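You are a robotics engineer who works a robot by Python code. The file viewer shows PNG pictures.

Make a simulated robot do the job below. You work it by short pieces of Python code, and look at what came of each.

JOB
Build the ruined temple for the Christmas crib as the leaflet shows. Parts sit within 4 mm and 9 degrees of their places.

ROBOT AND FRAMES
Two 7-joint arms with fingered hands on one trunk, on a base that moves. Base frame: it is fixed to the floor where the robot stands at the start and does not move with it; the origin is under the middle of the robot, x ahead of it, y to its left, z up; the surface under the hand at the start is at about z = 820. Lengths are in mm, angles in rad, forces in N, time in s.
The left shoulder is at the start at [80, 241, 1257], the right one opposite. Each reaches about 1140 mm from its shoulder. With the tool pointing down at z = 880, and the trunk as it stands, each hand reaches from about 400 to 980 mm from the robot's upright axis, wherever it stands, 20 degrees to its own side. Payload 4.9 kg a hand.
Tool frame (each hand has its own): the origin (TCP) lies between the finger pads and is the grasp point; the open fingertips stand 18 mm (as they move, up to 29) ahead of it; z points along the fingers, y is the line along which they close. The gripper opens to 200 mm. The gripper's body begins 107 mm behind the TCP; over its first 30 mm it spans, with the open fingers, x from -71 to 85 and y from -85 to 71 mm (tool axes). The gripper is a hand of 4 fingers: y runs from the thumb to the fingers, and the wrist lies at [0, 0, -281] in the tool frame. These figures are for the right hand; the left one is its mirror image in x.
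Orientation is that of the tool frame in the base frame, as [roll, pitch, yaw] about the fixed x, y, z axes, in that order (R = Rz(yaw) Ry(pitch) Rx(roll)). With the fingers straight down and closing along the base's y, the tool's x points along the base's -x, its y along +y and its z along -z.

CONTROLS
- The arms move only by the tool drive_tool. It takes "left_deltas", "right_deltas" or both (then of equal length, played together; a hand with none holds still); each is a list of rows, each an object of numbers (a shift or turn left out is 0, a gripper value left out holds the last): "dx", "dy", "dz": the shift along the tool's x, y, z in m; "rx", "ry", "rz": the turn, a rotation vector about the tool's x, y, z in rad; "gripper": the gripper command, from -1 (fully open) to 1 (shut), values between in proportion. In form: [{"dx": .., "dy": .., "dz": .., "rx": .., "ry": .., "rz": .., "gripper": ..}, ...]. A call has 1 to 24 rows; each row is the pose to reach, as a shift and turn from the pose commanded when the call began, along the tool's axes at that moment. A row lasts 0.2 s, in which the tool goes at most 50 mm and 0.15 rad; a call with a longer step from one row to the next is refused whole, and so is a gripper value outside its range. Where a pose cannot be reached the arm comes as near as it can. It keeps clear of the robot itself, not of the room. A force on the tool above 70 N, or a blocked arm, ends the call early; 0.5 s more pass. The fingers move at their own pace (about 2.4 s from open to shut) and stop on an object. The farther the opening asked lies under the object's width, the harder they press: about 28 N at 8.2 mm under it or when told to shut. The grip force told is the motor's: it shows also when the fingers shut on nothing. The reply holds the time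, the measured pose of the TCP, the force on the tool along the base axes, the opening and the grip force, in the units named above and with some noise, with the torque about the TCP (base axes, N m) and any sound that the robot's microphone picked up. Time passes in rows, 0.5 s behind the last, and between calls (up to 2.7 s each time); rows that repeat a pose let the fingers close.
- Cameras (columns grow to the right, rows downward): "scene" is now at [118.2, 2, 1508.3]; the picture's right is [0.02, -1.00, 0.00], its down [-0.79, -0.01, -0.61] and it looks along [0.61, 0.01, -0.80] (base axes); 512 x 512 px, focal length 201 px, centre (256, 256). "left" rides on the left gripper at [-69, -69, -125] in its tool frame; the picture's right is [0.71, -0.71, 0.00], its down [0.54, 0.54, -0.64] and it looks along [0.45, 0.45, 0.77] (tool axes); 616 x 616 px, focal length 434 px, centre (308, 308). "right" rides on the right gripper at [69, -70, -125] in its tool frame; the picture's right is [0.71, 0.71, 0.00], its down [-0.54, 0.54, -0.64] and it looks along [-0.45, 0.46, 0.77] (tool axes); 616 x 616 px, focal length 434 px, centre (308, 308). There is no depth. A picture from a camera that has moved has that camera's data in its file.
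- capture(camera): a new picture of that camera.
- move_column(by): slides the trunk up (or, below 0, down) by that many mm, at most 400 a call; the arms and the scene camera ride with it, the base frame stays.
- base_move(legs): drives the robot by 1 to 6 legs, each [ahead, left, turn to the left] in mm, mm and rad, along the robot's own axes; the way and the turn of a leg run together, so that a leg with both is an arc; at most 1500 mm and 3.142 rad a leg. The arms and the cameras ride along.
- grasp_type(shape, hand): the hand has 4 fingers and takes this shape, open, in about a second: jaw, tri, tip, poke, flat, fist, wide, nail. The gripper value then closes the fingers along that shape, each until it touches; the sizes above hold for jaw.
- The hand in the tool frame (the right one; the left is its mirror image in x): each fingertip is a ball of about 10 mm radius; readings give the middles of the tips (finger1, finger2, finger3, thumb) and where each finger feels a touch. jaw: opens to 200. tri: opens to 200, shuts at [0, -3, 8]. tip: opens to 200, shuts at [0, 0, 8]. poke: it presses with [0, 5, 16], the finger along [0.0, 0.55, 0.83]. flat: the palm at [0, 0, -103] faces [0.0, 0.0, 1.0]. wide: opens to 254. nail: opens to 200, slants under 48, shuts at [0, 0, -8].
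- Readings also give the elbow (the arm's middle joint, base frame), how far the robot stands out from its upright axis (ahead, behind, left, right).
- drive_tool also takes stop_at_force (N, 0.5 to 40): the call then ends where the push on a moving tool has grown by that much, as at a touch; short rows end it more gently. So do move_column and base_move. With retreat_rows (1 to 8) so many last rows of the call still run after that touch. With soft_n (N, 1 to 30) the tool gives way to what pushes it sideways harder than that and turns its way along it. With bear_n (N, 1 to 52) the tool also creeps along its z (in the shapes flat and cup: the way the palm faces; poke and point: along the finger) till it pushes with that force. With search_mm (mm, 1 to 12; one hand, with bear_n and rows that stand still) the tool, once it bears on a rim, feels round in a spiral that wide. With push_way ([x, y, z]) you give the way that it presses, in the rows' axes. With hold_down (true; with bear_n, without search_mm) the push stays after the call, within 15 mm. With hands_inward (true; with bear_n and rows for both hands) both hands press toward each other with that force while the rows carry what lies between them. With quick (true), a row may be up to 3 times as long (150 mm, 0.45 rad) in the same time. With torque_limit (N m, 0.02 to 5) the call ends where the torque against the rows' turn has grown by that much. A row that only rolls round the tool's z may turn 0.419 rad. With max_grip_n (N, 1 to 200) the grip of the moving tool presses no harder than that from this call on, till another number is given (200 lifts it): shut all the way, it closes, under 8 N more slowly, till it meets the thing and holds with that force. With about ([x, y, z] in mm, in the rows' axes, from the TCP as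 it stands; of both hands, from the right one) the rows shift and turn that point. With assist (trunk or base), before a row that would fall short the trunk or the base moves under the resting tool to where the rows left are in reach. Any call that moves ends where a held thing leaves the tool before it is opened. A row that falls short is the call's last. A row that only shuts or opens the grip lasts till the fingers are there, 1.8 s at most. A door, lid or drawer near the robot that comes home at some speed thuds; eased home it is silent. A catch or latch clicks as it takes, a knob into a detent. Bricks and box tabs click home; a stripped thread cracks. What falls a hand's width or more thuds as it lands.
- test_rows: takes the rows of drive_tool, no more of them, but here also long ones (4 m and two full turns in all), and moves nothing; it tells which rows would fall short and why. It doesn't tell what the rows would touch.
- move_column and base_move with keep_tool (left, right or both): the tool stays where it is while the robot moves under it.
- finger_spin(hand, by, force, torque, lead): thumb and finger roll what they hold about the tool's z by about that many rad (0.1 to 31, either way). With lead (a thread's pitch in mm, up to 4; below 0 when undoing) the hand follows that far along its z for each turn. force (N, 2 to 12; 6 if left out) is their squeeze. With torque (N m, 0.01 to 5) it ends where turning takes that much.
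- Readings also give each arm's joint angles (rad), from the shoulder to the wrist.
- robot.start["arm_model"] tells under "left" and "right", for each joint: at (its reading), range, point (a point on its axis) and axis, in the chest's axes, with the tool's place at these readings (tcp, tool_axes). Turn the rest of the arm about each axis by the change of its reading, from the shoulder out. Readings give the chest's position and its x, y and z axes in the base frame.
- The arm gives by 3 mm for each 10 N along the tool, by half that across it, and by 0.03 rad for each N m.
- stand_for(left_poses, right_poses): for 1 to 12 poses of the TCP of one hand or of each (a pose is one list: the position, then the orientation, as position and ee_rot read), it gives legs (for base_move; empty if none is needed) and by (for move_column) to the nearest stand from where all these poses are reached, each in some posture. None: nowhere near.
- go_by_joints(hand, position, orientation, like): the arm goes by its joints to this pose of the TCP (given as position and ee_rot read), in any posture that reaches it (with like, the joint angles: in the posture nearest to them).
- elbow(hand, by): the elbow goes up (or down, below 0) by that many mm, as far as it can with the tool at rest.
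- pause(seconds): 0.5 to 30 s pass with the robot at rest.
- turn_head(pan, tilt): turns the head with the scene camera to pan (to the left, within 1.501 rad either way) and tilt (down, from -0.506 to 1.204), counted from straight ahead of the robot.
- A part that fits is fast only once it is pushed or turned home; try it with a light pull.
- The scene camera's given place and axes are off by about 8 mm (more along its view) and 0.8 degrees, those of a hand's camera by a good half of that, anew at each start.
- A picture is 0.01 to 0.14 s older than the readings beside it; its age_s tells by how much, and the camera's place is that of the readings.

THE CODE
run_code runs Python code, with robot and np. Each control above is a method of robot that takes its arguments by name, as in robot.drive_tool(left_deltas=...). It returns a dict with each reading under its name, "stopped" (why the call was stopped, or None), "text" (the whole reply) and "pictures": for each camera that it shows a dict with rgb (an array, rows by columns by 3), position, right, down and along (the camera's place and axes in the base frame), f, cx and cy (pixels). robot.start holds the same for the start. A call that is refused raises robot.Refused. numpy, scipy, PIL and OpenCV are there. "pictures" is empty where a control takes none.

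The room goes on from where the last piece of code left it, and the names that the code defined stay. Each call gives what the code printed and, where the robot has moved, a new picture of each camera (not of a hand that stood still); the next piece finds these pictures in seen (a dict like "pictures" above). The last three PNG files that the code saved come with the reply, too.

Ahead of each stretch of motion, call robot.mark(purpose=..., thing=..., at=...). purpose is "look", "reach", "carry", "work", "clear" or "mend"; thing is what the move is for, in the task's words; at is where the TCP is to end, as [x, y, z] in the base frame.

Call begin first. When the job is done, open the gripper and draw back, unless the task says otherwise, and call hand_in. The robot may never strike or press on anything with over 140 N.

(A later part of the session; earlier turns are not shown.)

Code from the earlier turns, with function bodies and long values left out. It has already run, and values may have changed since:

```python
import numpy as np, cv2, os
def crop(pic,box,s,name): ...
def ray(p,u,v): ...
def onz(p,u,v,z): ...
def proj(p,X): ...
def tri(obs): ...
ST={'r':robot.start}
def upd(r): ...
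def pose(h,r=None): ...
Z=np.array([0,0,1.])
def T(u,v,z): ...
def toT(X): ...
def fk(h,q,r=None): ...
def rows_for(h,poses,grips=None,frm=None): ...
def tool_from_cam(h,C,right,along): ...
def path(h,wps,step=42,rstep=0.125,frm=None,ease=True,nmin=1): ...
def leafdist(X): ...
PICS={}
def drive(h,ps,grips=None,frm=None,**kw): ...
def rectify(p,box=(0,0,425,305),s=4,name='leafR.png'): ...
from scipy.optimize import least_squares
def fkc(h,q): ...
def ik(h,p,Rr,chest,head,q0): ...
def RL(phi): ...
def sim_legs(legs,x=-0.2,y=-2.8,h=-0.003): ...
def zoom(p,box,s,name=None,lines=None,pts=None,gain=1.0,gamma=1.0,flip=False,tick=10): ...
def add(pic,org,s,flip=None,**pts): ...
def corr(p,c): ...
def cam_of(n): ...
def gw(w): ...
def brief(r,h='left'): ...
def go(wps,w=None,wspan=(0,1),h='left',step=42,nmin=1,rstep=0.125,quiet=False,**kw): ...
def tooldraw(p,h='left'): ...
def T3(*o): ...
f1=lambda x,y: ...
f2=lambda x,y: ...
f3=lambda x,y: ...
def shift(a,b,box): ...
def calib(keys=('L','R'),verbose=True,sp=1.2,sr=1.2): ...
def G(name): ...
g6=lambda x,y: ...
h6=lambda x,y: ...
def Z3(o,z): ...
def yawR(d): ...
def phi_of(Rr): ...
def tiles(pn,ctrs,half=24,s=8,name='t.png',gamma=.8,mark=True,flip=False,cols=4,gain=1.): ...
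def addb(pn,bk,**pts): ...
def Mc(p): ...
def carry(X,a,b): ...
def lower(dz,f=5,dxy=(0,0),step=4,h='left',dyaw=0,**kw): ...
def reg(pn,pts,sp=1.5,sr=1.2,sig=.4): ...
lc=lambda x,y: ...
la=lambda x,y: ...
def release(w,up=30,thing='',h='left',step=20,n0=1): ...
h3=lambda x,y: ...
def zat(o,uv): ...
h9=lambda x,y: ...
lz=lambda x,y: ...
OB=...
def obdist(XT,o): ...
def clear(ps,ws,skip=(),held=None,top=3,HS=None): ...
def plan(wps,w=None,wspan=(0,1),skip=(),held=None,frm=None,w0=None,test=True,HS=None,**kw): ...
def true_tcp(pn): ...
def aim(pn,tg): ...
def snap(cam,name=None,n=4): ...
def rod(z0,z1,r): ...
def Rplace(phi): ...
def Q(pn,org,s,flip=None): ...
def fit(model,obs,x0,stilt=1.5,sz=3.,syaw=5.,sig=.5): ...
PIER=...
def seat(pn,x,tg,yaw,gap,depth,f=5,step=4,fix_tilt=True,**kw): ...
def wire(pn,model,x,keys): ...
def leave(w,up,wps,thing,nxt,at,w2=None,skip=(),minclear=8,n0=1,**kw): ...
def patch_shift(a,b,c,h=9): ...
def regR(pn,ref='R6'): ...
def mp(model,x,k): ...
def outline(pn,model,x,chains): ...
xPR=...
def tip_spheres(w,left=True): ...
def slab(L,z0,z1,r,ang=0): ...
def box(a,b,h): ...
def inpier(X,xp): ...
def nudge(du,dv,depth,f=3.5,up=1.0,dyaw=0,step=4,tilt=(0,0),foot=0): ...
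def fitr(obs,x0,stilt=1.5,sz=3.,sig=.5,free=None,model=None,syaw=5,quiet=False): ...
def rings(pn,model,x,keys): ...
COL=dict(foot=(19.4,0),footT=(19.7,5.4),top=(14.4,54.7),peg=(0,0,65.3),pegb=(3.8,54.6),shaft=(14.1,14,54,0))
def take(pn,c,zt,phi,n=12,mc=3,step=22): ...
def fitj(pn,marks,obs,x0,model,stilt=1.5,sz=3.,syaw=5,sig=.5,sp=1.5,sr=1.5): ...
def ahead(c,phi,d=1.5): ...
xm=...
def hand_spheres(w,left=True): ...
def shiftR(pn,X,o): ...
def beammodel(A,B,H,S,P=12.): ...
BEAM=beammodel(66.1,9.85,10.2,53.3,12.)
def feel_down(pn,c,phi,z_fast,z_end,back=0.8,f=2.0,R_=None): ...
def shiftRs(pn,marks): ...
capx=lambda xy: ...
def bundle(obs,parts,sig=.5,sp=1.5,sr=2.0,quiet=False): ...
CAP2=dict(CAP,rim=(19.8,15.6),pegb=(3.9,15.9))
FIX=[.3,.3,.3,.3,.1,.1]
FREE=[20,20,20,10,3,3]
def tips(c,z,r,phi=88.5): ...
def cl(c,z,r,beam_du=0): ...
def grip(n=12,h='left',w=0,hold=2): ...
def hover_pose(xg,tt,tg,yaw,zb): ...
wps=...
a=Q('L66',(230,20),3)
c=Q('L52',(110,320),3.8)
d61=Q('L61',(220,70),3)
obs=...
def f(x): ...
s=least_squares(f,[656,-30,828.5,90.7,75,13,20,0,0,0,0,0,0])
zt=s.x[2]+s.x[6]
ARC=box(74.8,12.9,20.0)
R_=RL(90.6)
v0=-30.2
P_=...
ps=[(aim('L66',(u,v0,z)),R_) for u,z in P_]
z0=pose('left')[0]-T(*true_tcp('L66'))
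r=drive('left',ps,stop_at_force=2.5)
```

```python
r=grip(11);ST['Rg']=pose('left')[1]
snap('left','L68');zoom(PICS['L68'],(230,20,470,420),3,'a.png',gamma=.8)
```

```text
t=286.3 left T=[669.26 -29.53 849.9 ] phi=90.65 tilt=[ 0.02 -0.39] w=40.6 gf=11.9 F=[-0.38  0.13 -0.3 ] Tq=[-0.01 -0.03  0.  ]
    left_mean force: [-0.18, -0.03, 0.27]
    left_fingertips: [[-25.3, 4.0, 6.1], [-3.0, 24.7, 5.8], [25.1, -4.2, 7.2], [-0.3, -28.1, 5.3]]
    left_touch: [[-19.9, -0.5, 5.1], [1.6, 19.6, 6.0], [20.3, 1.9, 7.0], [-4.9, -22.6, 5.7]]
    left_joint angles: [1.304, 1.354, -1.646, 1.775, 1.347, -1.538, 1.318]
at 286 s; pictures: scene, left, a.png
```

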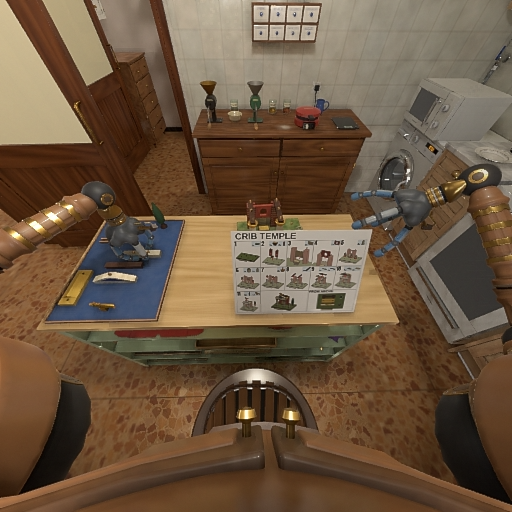

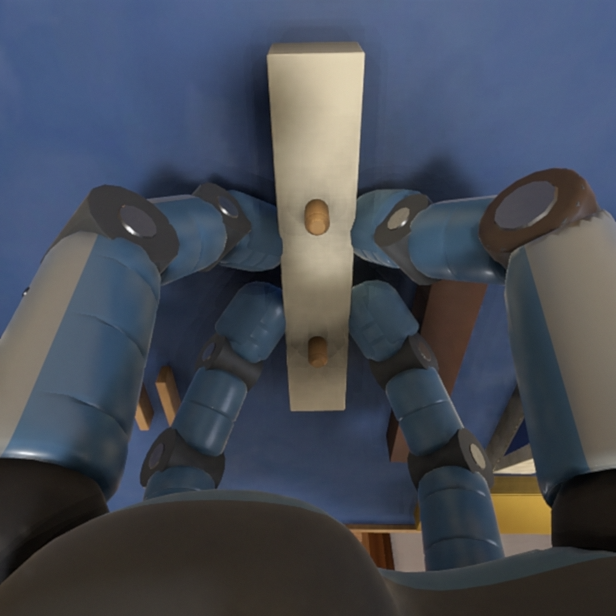

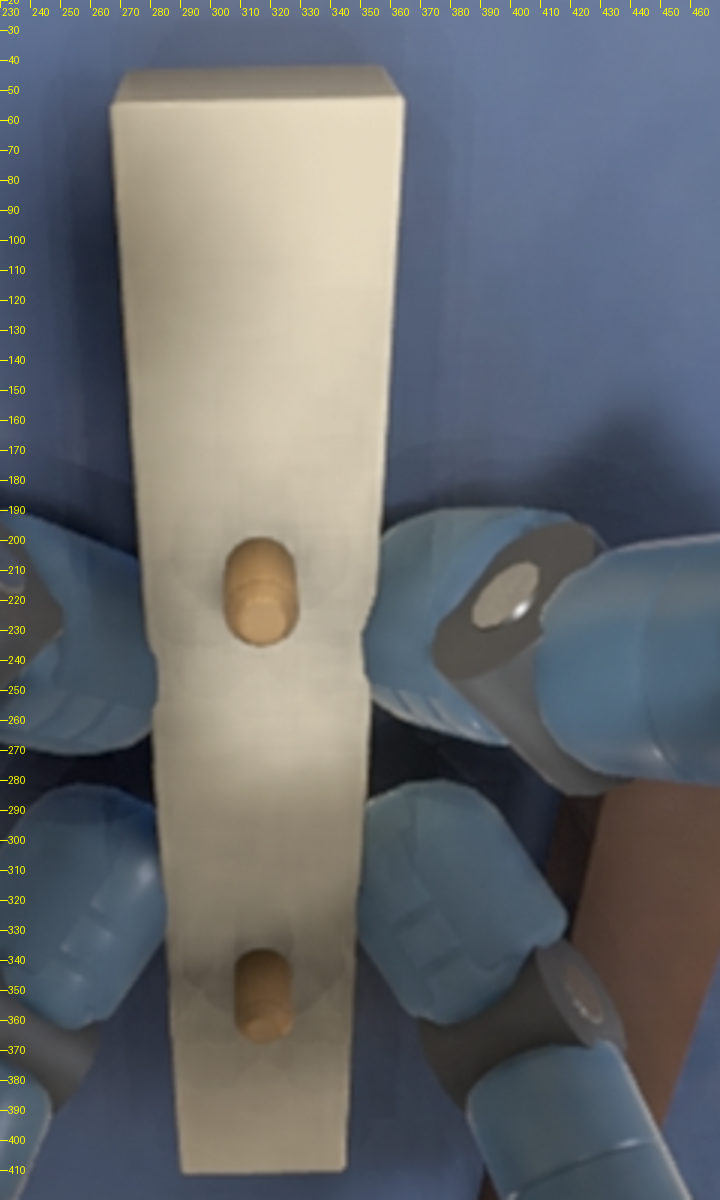

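```python
a=Q('L68',(230,20),3)
obs=[('bNR',a(126,71)),('bNL',a(384,67)),('tNR',a(110,103)),('tNL',a(405,97)),('tFR',a(181,1173)),('tFL',a(346,1170))]
xg=fitr(obs,[669,-30,829,92],model=ARC,sz=1.5,stilt=2);tt=true_tcp('L68');print(tt)
def carry(wps,held,thing,at,first=(6,14,28),mc=5,step=46,skip=('tray',)):
    p,Rr=pose('left');fr=[(p+Z*h,Rr) for h in first]
    d=plan(wps,held=held,step=step,frm=fr[-1],skip=skip);assert d>mc
    ps=fr+path('left',wps,frm=fr[-1],step=step)[0];t=robot.test_rows(left_deltas=rows_for('left',ps))['text'];print(len(ps),t[:21]);assert len(ps)<=24 and 'every row' in t,t
    robot.mark(purpose='carry',thing=thing,at=np.array(at).tolist())
    r=drive('left',ps);brief(r);return r
def bar(L,zc,r,n=15): return np.array([[s_*.7071,s_*.7071,zc,r] for s_ in np.linspace(-L/2+r*.6,L/2-r*.6,n)])
OB.pop('arch',None)
q,R2=hover_pose(xg,tt,(726.8,-551.5),94.7,1002.5);print(toT(q),phi_of(R2))
p,Rr=pose('left')
wps=[(p+Z*60+T(2,-8,0),Rr),(T(700,-200,1010),Rplace(92)),(T(716,-370,1042),R2),(q+T(-3,36,19),R2),(q,R2)]
r=carry(wps,bar(150,7,13),'architrave',q-Z*26)
snap('right','R69');print(regR('R69'));snap('left','L69')
zoom(PICS['L69'],(0,0,616,460),2,'a.png',gamma=.8,tick=20)
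zoom(PICS['R69'],(285,295,385,375),10,'b.png',flip=True,gamma=.7)
```

```text
fit [670.12 -30.69 829.28  91.6   -0.28  -0.58] +- [0.13 0.13 0.33 0.07 0.37 0.21] res [ 0.1 -0.3 -0.2 -0.7  0.6  0.3 -0.5  0.3  0.6 -0.  -0.7  0.4]
[670.19 -30.43 849.77]
[ 726.86 -551.24 1022.99] 93.75177914428387
clearance [('CLpeg', (11.6, 13)), ('CMpeg', (12.4, 13)), ('beamL', (26.1, 13))] rows 14
17 every row is in reach
t=290.2 left T=[ 727.21 -552.94 1022.8 ] phi=93.81 tilt=[-0.14 -0.15] w=41.2 gf=10.0 F=[ 0.72 -0.98  0.2 ] Tq=[0.01 0.02 0.02]
    left_fingertips: [[-25.6, 3.2, 6.5], [-2.0, 25.5, 5.3], [24.8, -3.3, 6.3], [-0.3, -28.1, 5.3]]
    left_touch: [[-21.0, -1.6, 6.7], [1.4, 21.1, 5.7], [19.8, 2.7, 6.9], [-4.5, -22.1, 6.4]]
    left_joint angles: [0.332, 1.574, -1.468, 1.55, 1.574, -1.67, 2.112]
('side shift', array([-0.2 ,  0.52], dtype=float32), array([0.3 , 0.16], dtype=float32), 6)
at 290 s; pictures: scene, left, a.png, b.png
```

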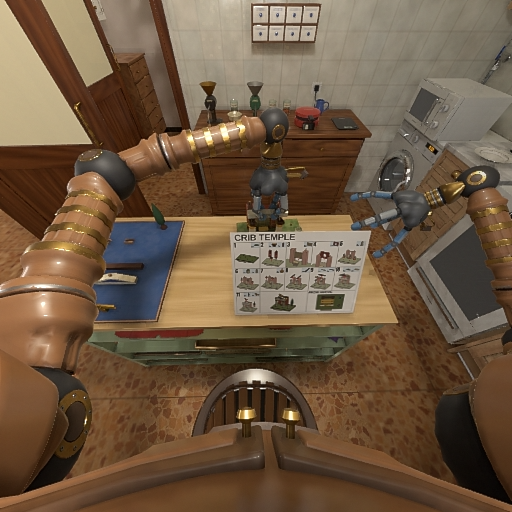

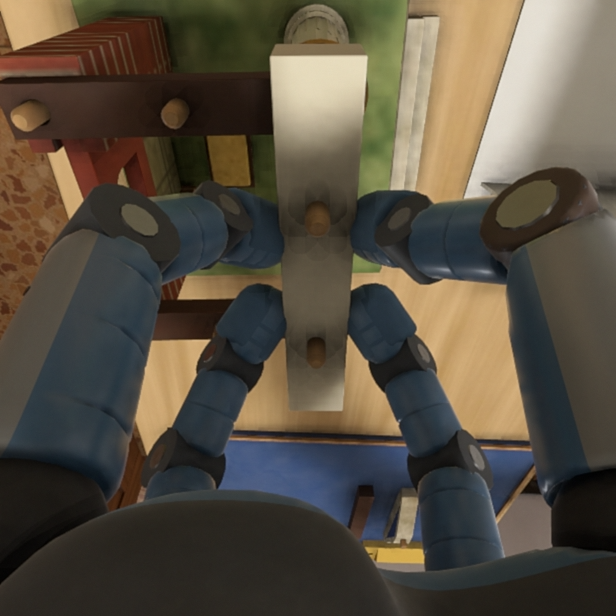

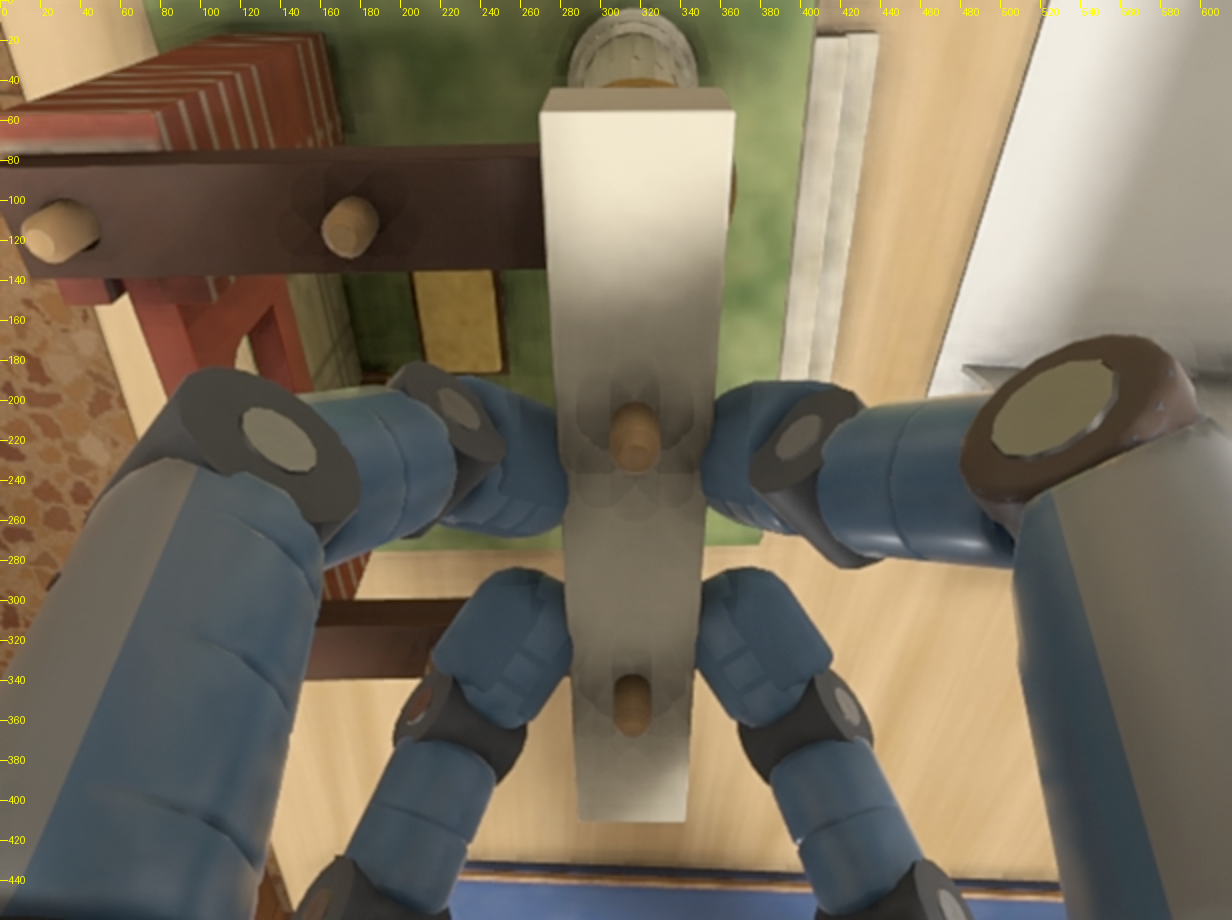

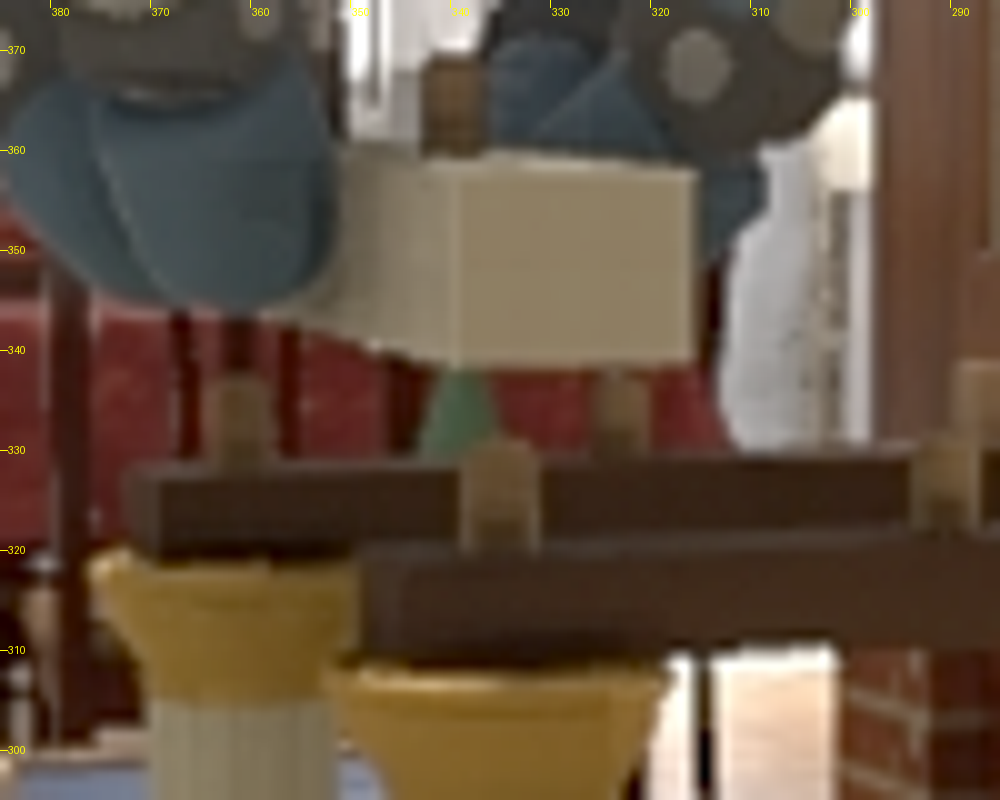

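```python
a=Q('L69',(0,0),2);e=Q('R69',(285,295),10,(1000,800))
def edge(m,k1,k2): return (tuple(m[k1]),tuple(m[k2]))
BE={k:edge(BEAM,*v) for k,v in dict(tR=('tNR','tFR'),tL=('tNL','tFL'),bR=('bNR','bFR'),bL=('bNL','bFL')).items()}
BEAM['peg']=(0,0,22.2)
SET=[.7,.7,.4,.3,.2,.2]
xbL=np.array([775.3,-492.9,966.1,4.6,0,0]);xbR=np.array([784.1,-601.7,966.2,4.6,0,0])
parts=dict(arc=(ARC,[727,-552,1002,94.7,0,0],FREE),capL=(CAP2,[722.3,-497,949.8,0,0,0],[.6,.6,.4,.01,.2,.2]),capM=(CAP2,[731.3,-606.1,949.8,0,0,0],[.6,.6,.4,.01,.2,.2]),colM=(COL,xm,FIX),PR=(PIER,xPR,[.5,.5,.3,.3,.2,.2]),bL=(BEAM,xbL,SET),bR=(BEAM,xbR,SET))
O=[('arc',k,o) for k,o in [('bNR',a(552,88)),('bNL',a(724,89)),('tNR',a(540,112)),('tNL',a(736,112)),('tFR',a(579,821)),('tFL',a(686,822)),('tNR',e(697,172)),('bNR',e(696,361)),('tNL',e(457,176)),('bNL',e(457,367))]]
O+=[('bR',BE['tR'],o,.7) for o in(a(100,167),a(400,160),a(530,156))]+[('bR',BE['tL'],o,.7) for o in(a(100,278),a(400,271),a(530,268))]+[('bR',BE['bR'],o,.7) for o in(a(250,150),a(530,143))]+[('bR','peg',a(345,236),.8),('bR','peg',e(946,432)),('PR','peg',a(41,243),.8)]
O+=[('bL',BE['tR'],o,.7) for o in(a(330,627),a(430,625))]+[('bL',BE['tL'],o,.7) for o in(a(320,679),a(420,677))]+[('bL',BE['bR'],o,.7) for o in(a(330,600),a(460,598))]+[('bL','peg',e(623,369))]
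O+=[(None,'FL',a(760,545),1),(None,'s1',a(815,38),1),('PR','bNL',a(322,33),1)]+[('colM','footT',o,.8) for o in(a(568,75),a(697,75),a(632,9))]+[('capM','peg',e(501,438)),('capL','peg',e(241,371)),('capM','rim',a(736,185),.7)]
F3=bundle(O,parts);x=F3['arc']
pg=[np.array(mp(CAP2,F3['capM'],'peg')),np.array(mp(CAP2,F3['capL'],'peg'))]
print('holes',np.round(mp(ARC,x,'hN'),1),np.round(mp(ARC,x,'hF'),1),'pegs',pg,(pg[0]+pg[1])/2,np.degrees(np.arctan2(*(pg[1]-pg[0])[1::-1])),np.linalg.norm(pg[1]-pg[0]),true_tcp('L69'))
print('beam holes',np.round(mp(BEAM,F3['bR'],'hN'),1),np.round(mp(BEAM,F3['bL'],'hN'),1))
```

```text
arc [ 728.57 -553.77 1000.12   93.97    1.05   -0.57] +- [0.31 0.34 0.38 0.12 0.35 0.19]
capL [ 722.01 -496.95  949.77   -0.     -0.02    0.  ] +- [0.48 0.6  0.36 0.01 0.2  0.2 ]
capM [ 731.6  -605.89  949.65    0.     -0.02    0.01] +- [0.32 0.57 0.34 0.01 0.2  0.2 ]
PR [ 836.35 -597.12  844.86   94.53   -0.08   -0.08] +- [0.37 0.35 0.29 0.3  0.15 0.14]
bL [ 775.11 -491.61  966.53    4.67   -0.03    0.07] +- [0.54 0.45 0.34 0.28 0.2  0.2 ]
bR [ 783.64 -600.79  966.4     4.82   -0.04    0.01] +- [0.35 0.31 0.34 0.16 0.2  0.19]
L69 dp [-1.4 -2.8  0.8 -2.1 -1.   3.8]
R69 dp [ 0.  -0.   0.   2.6  0.1  0.8]
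big res: [('bL', '*', 'L69', [-1.1]), (None, 'FL', 'L69', [-0.6, 1.2]), (None, 's1', 'L69', [0.3, 1.9]), ('PR', 'bNL', 'L69', [1.1, -0.3])] rms 0.64
holes [ 732.4 -608.6  999.5] [ 724.8 -498.9 1000.7] pegs [array([ 731.58, -605.88,  990.25]), array([ 722.  , -496.95,  990.37])] [ 726.79 -551.42  990.31] 95.02923132349622 109.35133098978325 [ 729.27 -554.35 1020.18]
beam holes [ 730.5 -605.3  976.6] [ 722.  -495.9  976.7]
at 290 s; pictures: none, as the robot has not moved
```

```python
x=F3['arc'].copy();x[4]*=.8
r=seat('L69',x,(726.65,-551.1),94.8,x[2]-993.5,21,f=4)
snap('right','R70');print(regR('R70'));snap('left','L70')
zoom(PICS['R70'],(285,285,385,365),10,'b.png',flip=True,gamma=.7)
```

```text
shift [-2.21  2.88  0.01] z start 1022.8
STOPPED: stopped in row 8 (left hand): the force on the tool changed by as much as was asked; the commanded pose now lies on the row's line, as far along as the tool got
t=292.5 left T=[ 724.5  -551.29  999.4 ] phi=94.43 tilt=[ 0.64 -0.67] w=40.7 gf=10.6 F=[-0.03  0.22  0.9 ] Tq=[0.03 0.01 0.  ]
    left_fingertips: [[-25.6, 3.2, 6.5], [-2.0, 25.5, 5.3], [25.0, -1.9, 6.9], [-0.4, -26.8, 6.6]]
    left_touch: [[-21.9, -1.6, 6.9], [2.5, 21.3, 6.5], [20.4, 2.2, 7.4], [-5.2, -22.3, 5.6]]
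    left_joint angles: [0.351, 1.541, -1.484, 1.588, 1.531, -1.641, 2.135]
    stopped in row 8 (left hand): the force on the tool changed by as much as was asked; the commanded pose now lies on the row's line, as far along as the tool got
sank 23.399999999999977 foot z ~ 976.7155829468959
('side shift', array([0.08, 0.38], dtype=float32), array([0.32, 0.18], dtype=float32), 6)
at 292 s; pictures: scene, left, b.png
```

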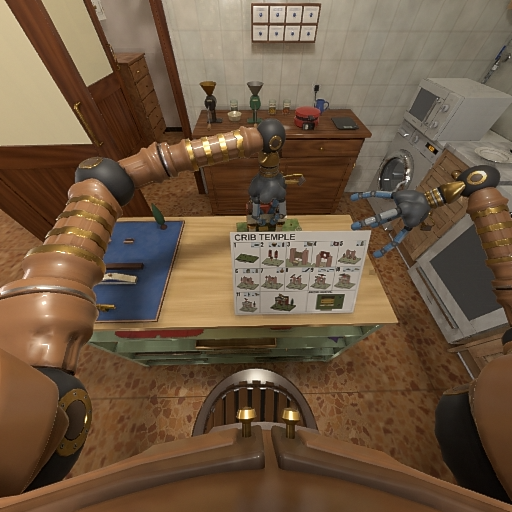

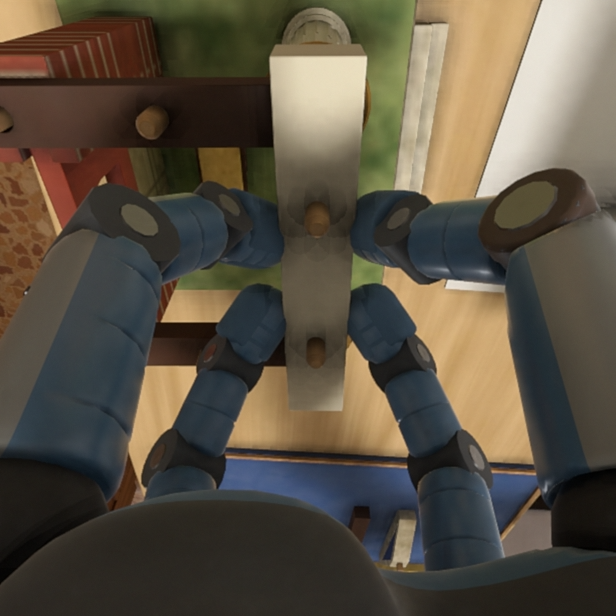

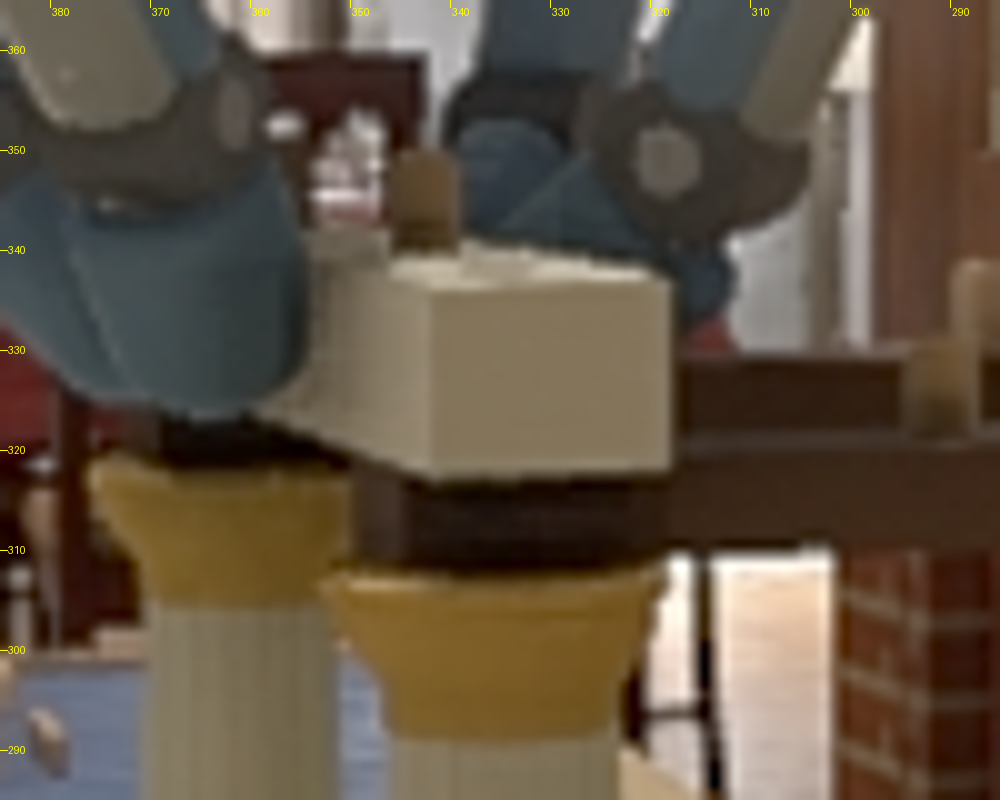

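```python
xA=np.array([726.65,-551.2,976.6,94.8,0,0])
OB['archP']=(726.65,-551.2,13,75,4.8,976,996.8,0);OB['archpegs']=(726.65,-551.2,4,34,4.8,996,1009,0);OB['back']=(614.7,24.5,11,72.5,0.3,828,844.7,0)
p,Rr=pose('left')
wps=[(T(712,-400,1050),RL(93.5)),(T(690,-230,1015),RL(92.5)),(T(622,-15,935),RL(90.5)),(T(615,24,900),RL(90.3)),(T(614.7,24.5,882),RL(90.3))]
print(plan([(T(614.7,24.5,848.5),RL(90.3))],frm=wps[-1],w0=48,skip=('back','tray')))
r=leave(50,45,wps,'architrave','back beam',(614.7,24.5,849),w2=47,skip=('archP',),step=46)
snap('left','L71')
zoom(PICS['L71'],(230,10,470,400),3,'a.png',gamma=.7)
```

```text
clearance [('ped5', (-2.5, 0)), ('ped4', (-1.4, 0)), ('ped3', (0.1, 0))] rows 1
-2.5
clearance [('archpegs', (8.4, 0)), ('ped6', (11.7, 15)), ('ped7', (12.8, 15))] rows 16
t=299.1 left T=[614.77  23.75 879.6 ] phi=90.31 tilt=[ 0.22 -0.27] w=47.2 gf=0.0 F=[0.54 0.35 0.5 ] Tq=[0.   0.01 0.  ]
    left_fingertips: [[-33.0, 0.0, 8.5], [0.4, 33.0, 7.8], [32.9, 0.8, 8.6], [0.0, -34.2, 8.1]]
    left_joint angles: [1.47, 1.37, -1.618, 1.871, 1.368, -1.578, 1.237]
at 299 s; pictures: scene, left, a.png
```

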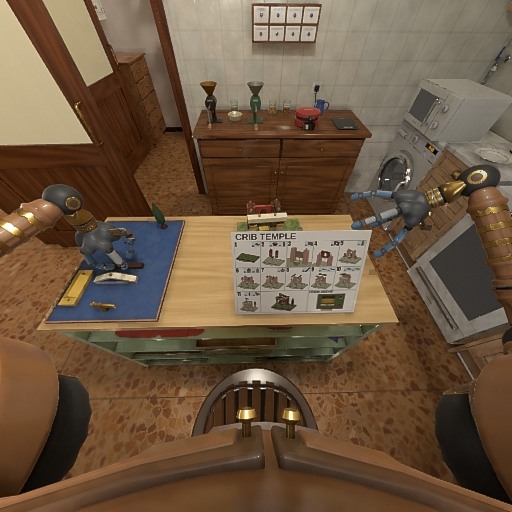

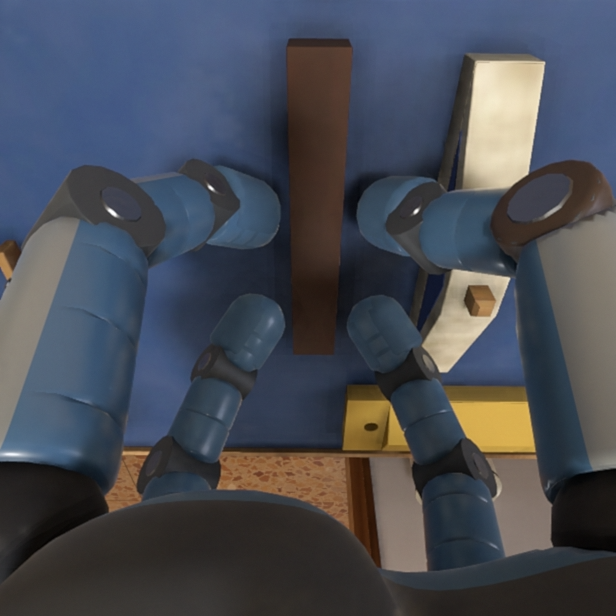

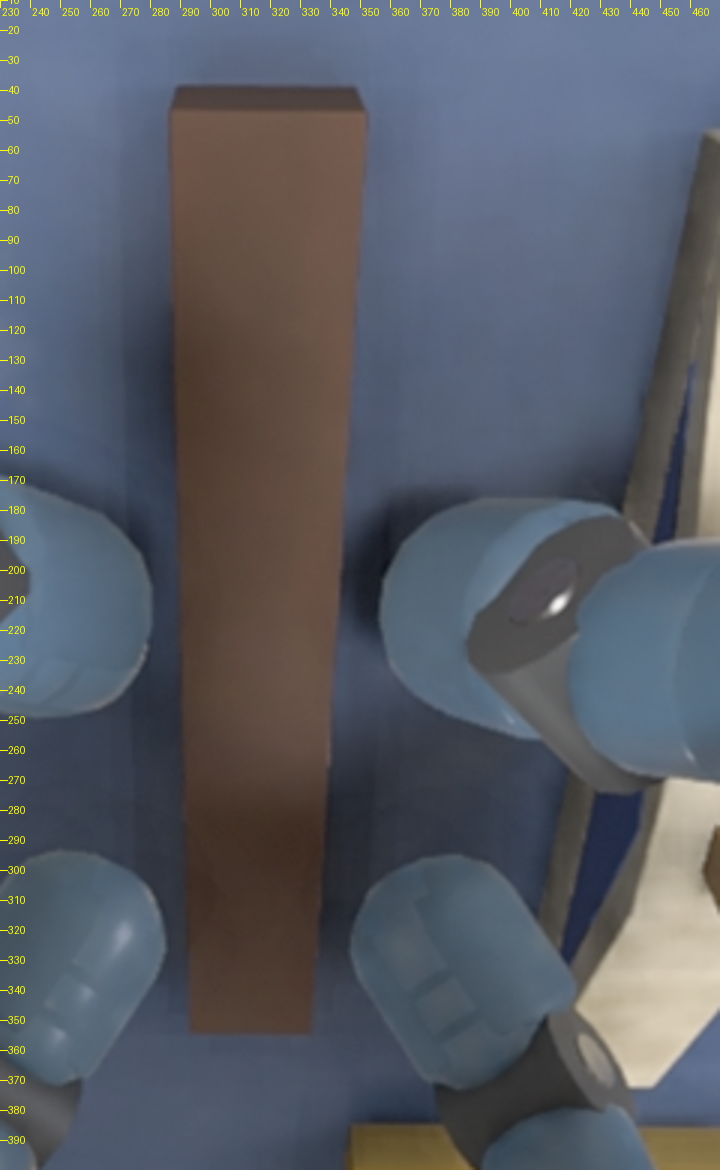

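```python
zoom(PICS['L71'],(400,40,560,390),3.4,'a.png',gamma=.8)
zoom(PICS['L52'],(170,235,470,340),4,'b.png',gamma=.8)
a=Q('L71',(230,10),3);c=Q('L52',(110,320),3.8)
obs=[('bNR',a(177,86)),('bNL',a(355,87)),('tNR',a(169,110)),('tNL',a(367,111)),('tFR',a(190,1033)),('tFL',a(312,1033)),('bNL',c(325,42)),('tNL',c(305,105))]
def f(x):
    m=box(*x[4:7]);res=[]
    for k,o in obs:
        X=np.array(mp(m,np.r_[x[:4],0,0],k))+{'L52':x[7:10],'L71':0}[o[0]]
        res+=list((proj(G(o[0]),T(*X))-o[1:])/.5)
    return np.r_[res,(x[2]-828.7)/.7,x[7:10]/1.5]
s=least_squares(f,[615,24,828.5,90.3,72,11,16,0,0,0]);print(s.x,np.sqrt(np.diag(np.linalg.inv(s.jac.T@s.jac))),(s.fun*.5).round(1));xk=np.r_[s.x[:4],0,0];print(true_tcp('L71'))
```

```text
[615.25  23.24 828.8   90.15  71.47  10.75  16.38   0.46   0.05   0.19] [0.1  0.47 0.66 0.08 0.38 0.09 0.53 1.06 0.49 1.13] [-0.4  0.2  0.5  0.2  0.2 -0.2 -0.3 -0.1  0.3 -0.2 -0.3  0.2  0.  -0.3 -0.   0.3  0.1  0.2  0.   0.1]
[615.52  24.06 879.37]
at 299 s; pictures: a.png, b.png
```

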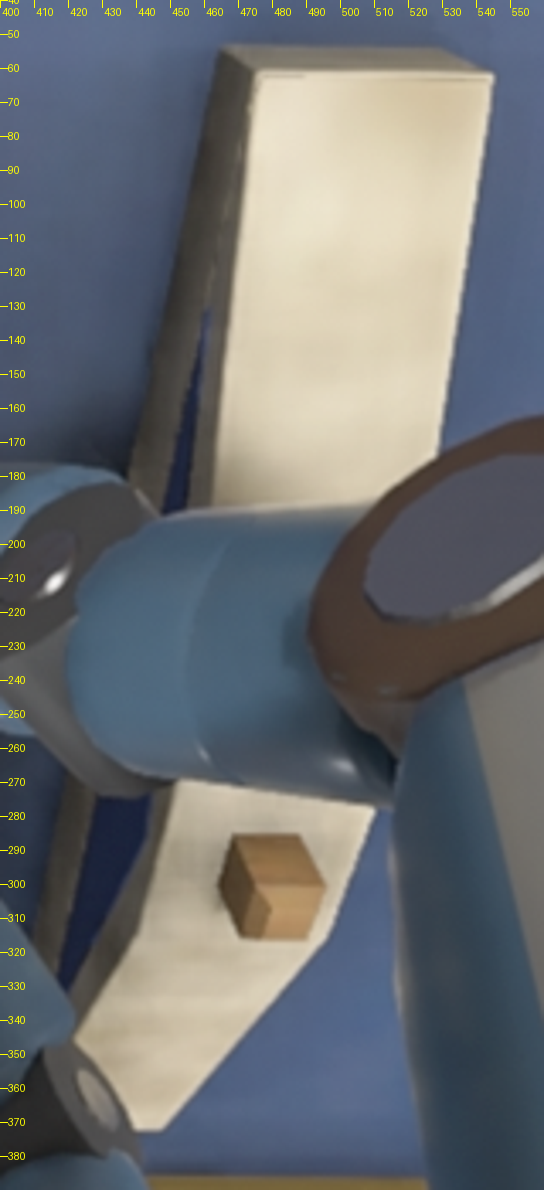

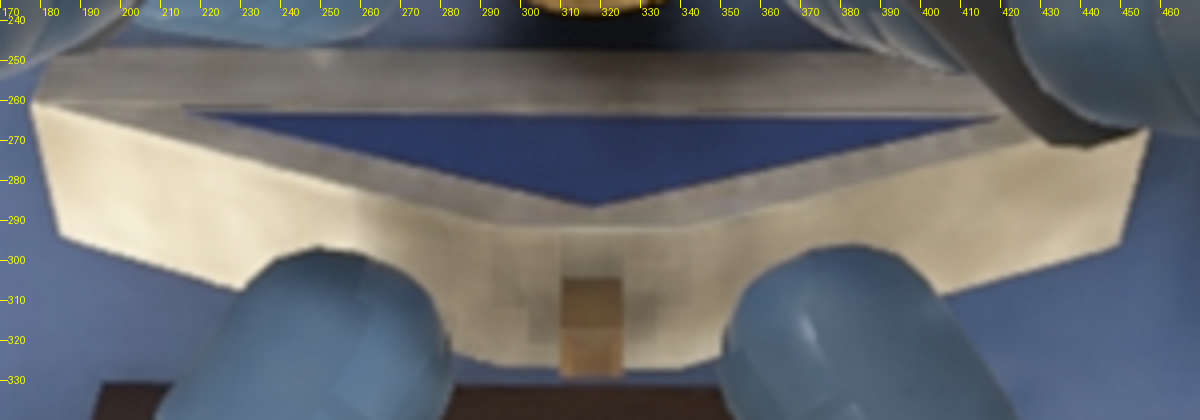

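```python
BK=box(71.5,10.8,16.2);BK.update(hN=(-55,0,0),hF=(55,0,0))
a=Q('L71',(400,40),3.4);b=Q('L52',(170,235),4)
def pedmodel(A,B,H1,H2,C,D,P):
    m=box(A,B,H1)
    for n,sx in(('N',-1),('F',1)):
        for l,sy in(('R',-1),('L',1)): m['a'+n+l]=(sx*C,sy*B,H2);m['q'+n+l]=(sx*D,sy*D,H2);m['p'+n+l]=(sx*D,sy*D,H2+P)
    return m
obs=[('bNR',a(220,47)),('bNL',a(438,49)),('tNR',a(255,72)),('tNL',a(494,74)),('tFL',a(163,1130)),('aFR',a(140,932)),('aFL',a(327,938)),('qNR',a(233,834)),('qNL',a(300,835)),('qFR',a(218,886)),('pNR',a(259,884)),('pNL',a(326,886)),('pFR',a(241,939)),('pFL',a(308,940)),
 ('tNL',b(31,104)),('tNR',b(61,236)),('tFR',b(1120,244)),('aNL',b(490,225)),('aFL',b(695,227)),('aNR',b(495,366)),('aFR',b(685,368)),('qNL',b(561,277)),('qFL',b(622,278)),('pNL',b(561,327)),('pFL',b(624,327)),('pNR',b(561,376)),('pFR',b(622,376))]
def f(x):
    m=pedmodel(*x[4:11]);res=[]
    for k,o in obs:
        X=np.array(mp(m,np.r_[x[:4],0,0],k))+{'L52':x[11:14],'L71':0}[o[0]]
        res+=list((proj(G(o[0]),T(*X))-o[1:])/(.5 if k[0]!='a' else 1.5))
    return np.r_[res,(x[2]-828.8)/.5,x[11:14]/1.5]
s=least_squares(f,[551,33,828.5,90,77,12,12,42,12,3.5,12,0,0,0]);print(s.x,np.sqrt(np.diag(np.linalg.inv(s.jac.T@s.jac))),(s.fun*.5).round(1))
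xp=np.r_[s.x[:4],0,0];pd=s.x[4:11].copy();PED=pedmodel(*pd)
def peddist(X,x=xp):
    L=yawR(-x[3]).apply(X-x[:3]);A,B,H1,H2,C=pd[:5];poly=np.array([[0,H2],[C,H2],[A,H1],[A,0]]);q=np.c_[np.abs(L[:,0]),L[:,2]];ds=[]
    for P0,P1 in zip(poly[:-1],poly[1:]):
        t=np.clip((q-P0)@(P1-P0)/((P1-P0)@(P1-P0)),0,1);ds.append(np.linalg.norm(q-P0-t[:,None]*(P1-P0),axis=1))
    inside=(q[:,0]<A)&(q[:,1]<np.interp(q[:,0],[0,C,A],[H2,H2,H1]));d2=np.where(inside,0,np.min(ds,0))
    return np.hypot(d2,np.maximum(np.abs(L[:,1])-B,0))
def fingers(c,z,r,phi):
    J=np.array([[r,8,10.5],[r+np.interp(r,[12,23,42],[16,18.5,22]),-9,12.5],[np.interp(r,[12,23,42,110],[54,62,80,92]),-45,13],[59,-107,14]]);S=[]
    for k in range(4):
        an=np.radians(phi+45+90*k)
        for i in range(3):
            for t in np.linspace(0,1,8): j=J[i]*(1-t)+J[i+1]*t;S.append([c[0]+j[0]*np.cos(an),c[1]+j[0]*np.sin(an),z-j[1],j[2]])
    return np.array(S)
for du,dv,z in[(0,0,849),(1,0,850),(1,5,850),(1,10,850),(1.5,10,850)]:
    S=fingers((xk[0]+du,xk[1]+dv),z,33.2,90.15);print(du,dv,z,round((peddist(S[:,:3])-S[:,3]).min(),1))
```

```text
[550.69  33.52 828.7   89.96  77.54  11.76  13.73  41.37  12.45   3.9    9.83  -0.43   0.17   1.46] [0.22 0.34 0.46 0.08 0.27 0.08 0.4  0.37 0.32 0.05 0.19 0.74 0.34 0.44] [-0.3 -0.   0.3  0.1  0.3 -0.1 -0.5  0.  -0.1  0.4 -0.2  0.7  0.1  0.3  0.1 -0.2  0.  -0.3 -0.1 -0.1 -0.3  0.4  0.5  0.  -0.1 -0.1  0.2 -0.2 -0.1 -0.3  0.1
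  0.2 -0.2 -0.   0.3  0.3 -0.3  0.3  0.2  0.1 -0.2  0.   0.1  0.1  0.1 -0.   0.   0.2 -0.   0.3 -0.  -0.5  0.  -0.4 -0.1 -0.1  0.1  0.5]
0 0 849 -0.2
1 0 850 1.2
1 5 850 1.7
1 10 850 2.3
1.5 10 850 2.7
at 299 s; pictures: none, as the robot has not moved
```

```python
R_=RL(90.15);cc=(xk[0]+.9,xk[1]+6)
ps=[(aim('L71',(xk[0]+.9,xk[1]+dv,z)),R_) for dv,z in[(3,875),(6,870),(6,865),(6,860),(6,855),(6,850.5)]]
r=drive('left',ps,stop_at_force=2.5);brief(r);assert not r['stopped']
r=grip(11);ST['Rg']=pose('left')[1]
snap('left','L72');zoom(PICS['L72'],(230,20,470,420),3,'a.png',gamma=.7)
```

```text
t=300.8 left T=[614.7   29.79 850.  ] phi=90.31 tilt=[0.06 0.15] w=47.2 gf=0.1 F=[ 0.41 -0.03 -0.2 ] Tq=[-0.   -0.01 -0.04]
    left_fingertips: [[-33.0, 0.0, 8.5], [0.4, 33.0, 7.8], [32.9, 0.8, 8.6], [0.0, -34.2, 8.1]]
    left_joint angles: [1.47, 1.344, -1.663, 1.847, 1.323, -1.543, 1.223]
t=302.3 left T=[614.7   29.79 850.1 ] phi=90.31 tilt=[0.06 0.15] w=35.4 gf=10.7 F=[-0.32 -0.31 -0.7 ] Tq=[-0.02  0.02 -0.01]
    left_mean force: [0.09, -0.01, -0.07]
    left_fingertips: [[-22.4, 4.1, 6.4], [-3.0, 22.0, 5.2], [22.7, -2.9, 5.9], [0.3, -23.8, 5.7]]
    left_touch: [[-17.6, -0.6, 5.8], [0.8, 17.2, 5.9], [18.4, 3.3, 6.1], [-4.8, -19.1, 5.9]]
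    left_joint angles: [1.47, 1.344, -1.663, 1.847, 1.323, -1.543, 1.223]
at 302 s; pictures: scene, left, a.png
```

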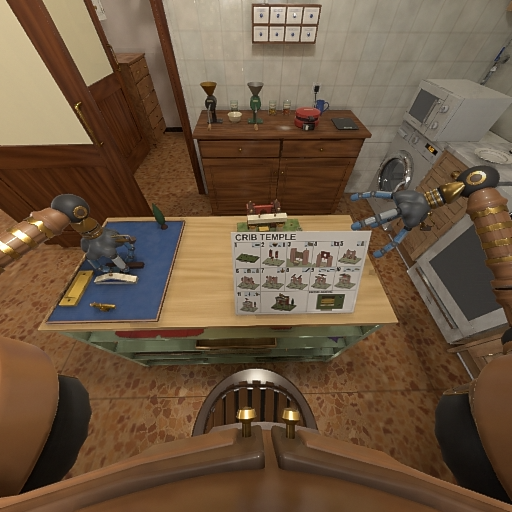

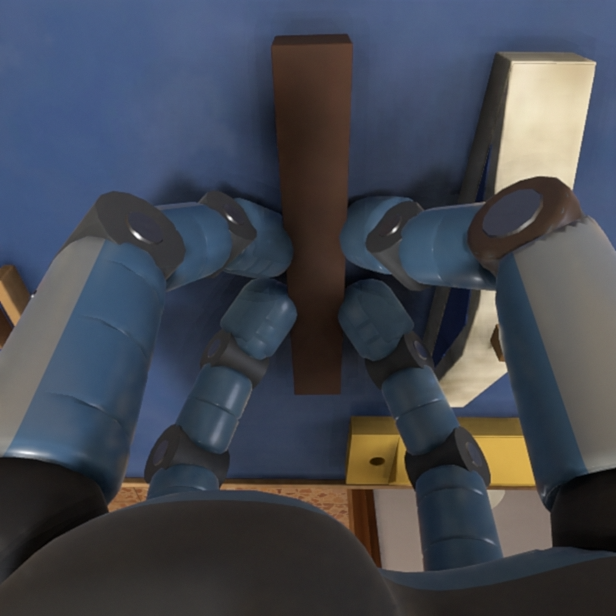

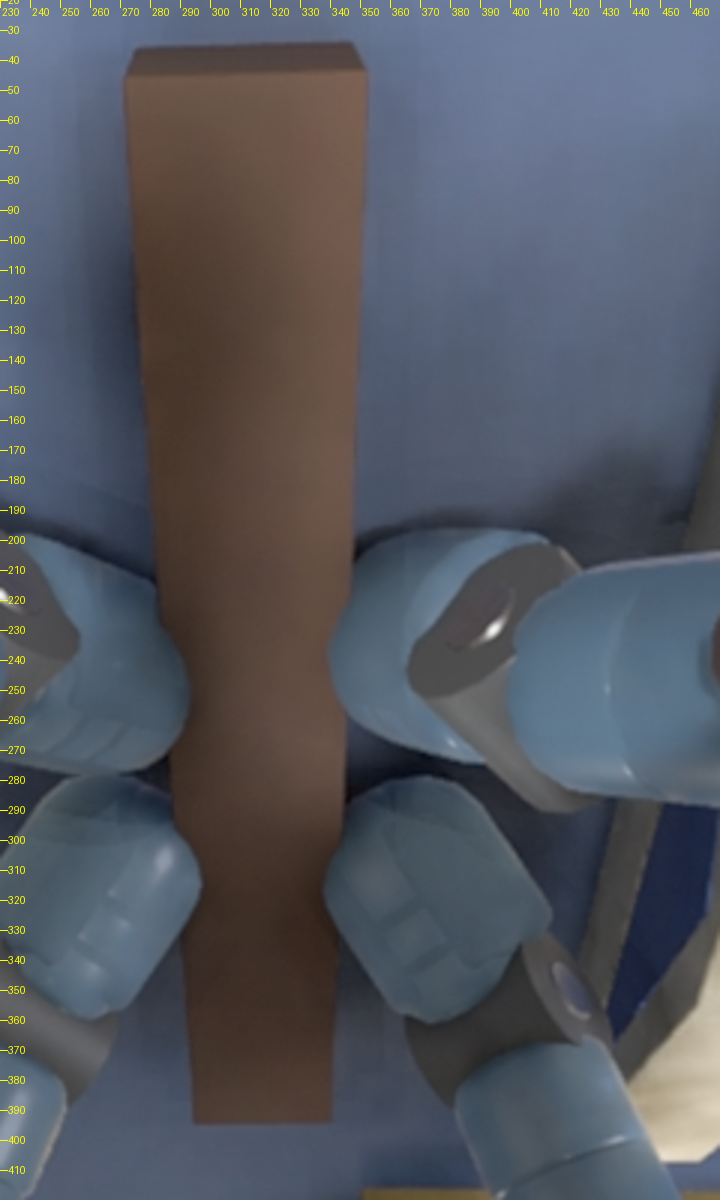

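```python
a=Q('L72',(230,20),3)
obs=[('bNR',a(135,48)),('bNL',a(353,42)),('tNR',a(124,78)),('tNL',a(368,70)),('tFR',a(194,1123)),('tFL',a(332,1122))]
xg=fitr(obs,[615,23,829,91],model=BK,sz=1.5,stilt=2);tt=true_tcp('L72');print(tt)
OB.pop('back',None)
q,R2=hover_pose(xg,tt,(832.1,-542.9),94.5,1003);print(toT(q),phi_of(R2))
p,Rr=pose('left')
wps=[(p+Z*60+T(8,-8,0),Rr),(T(700,-170,1005),Rplace(92)),(T(805,-360,1042),R2),(q+T(-4,36,19),R2),(q,R2)]
r=carry(wps,bar(155,9,11),'back beam',q-Z*26)
snap('right','R73');print(regR('R73'));snap('left','L73')
zoom(PICS['L73'],(130,0,616,440),2.5,'a.png',gamma=.7,tick=20)
zoom(PICS['R73'],(215,295,315,375),10,'b.png',flip=True,gamma=.7)
```

```text
fit [616.22  24.08 831.41  91.78  -0.49  -0.54] +- [0.13 0.14 0.38 0.08 0.44 0.25] res [-0.3  0.5  0.5  0.3 -0.1 -0.5 -0.  -0.2  0.2  0.1 -0.2 -0.4]
[615.72  29.51 850.47]
[ 831.34 -537.5  1022.06] 93.03560868363762
clearance [('PRpeg', (10.9, 15)), ('PLpeg', (11.2, 15)), ('beamR', (25.4, 15))] rows 16
19 every row is in reach
t=306.7 left T=[ 830.08 -539.73 1023.1 ] phi=92.77 tilt=[-0.11  0.3 ] w=34.2 gf=11.3 F=[-0.51 -0.88 -0.1 ] Tq=[ 0.03 -0.02 -0.01]
    left_fingertips: [[-21.5, 3.3, 6.7], [-3.6, 22.6, 5.6], [22.9, -1.2, 6.1], [-0.3, -23.1, 6.8]]
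    left_touch: [[-17.2, -1.1, 6.1], [1.6, 19.1, 5.5], [18.3, 4.4, 6.9], [-4.7, -19.3, 6.7]]
    left_joint angles: [0.227, 1.595, -1.471, 1.173, 1.552, -1.674, 1.82]
('side shift', array([-0.27, -0.1 ], dtype=float32), array([0.24, 0.07], dtype=float32), 6)
at 307 s; pictures: scene, left, a.png, b.png
```

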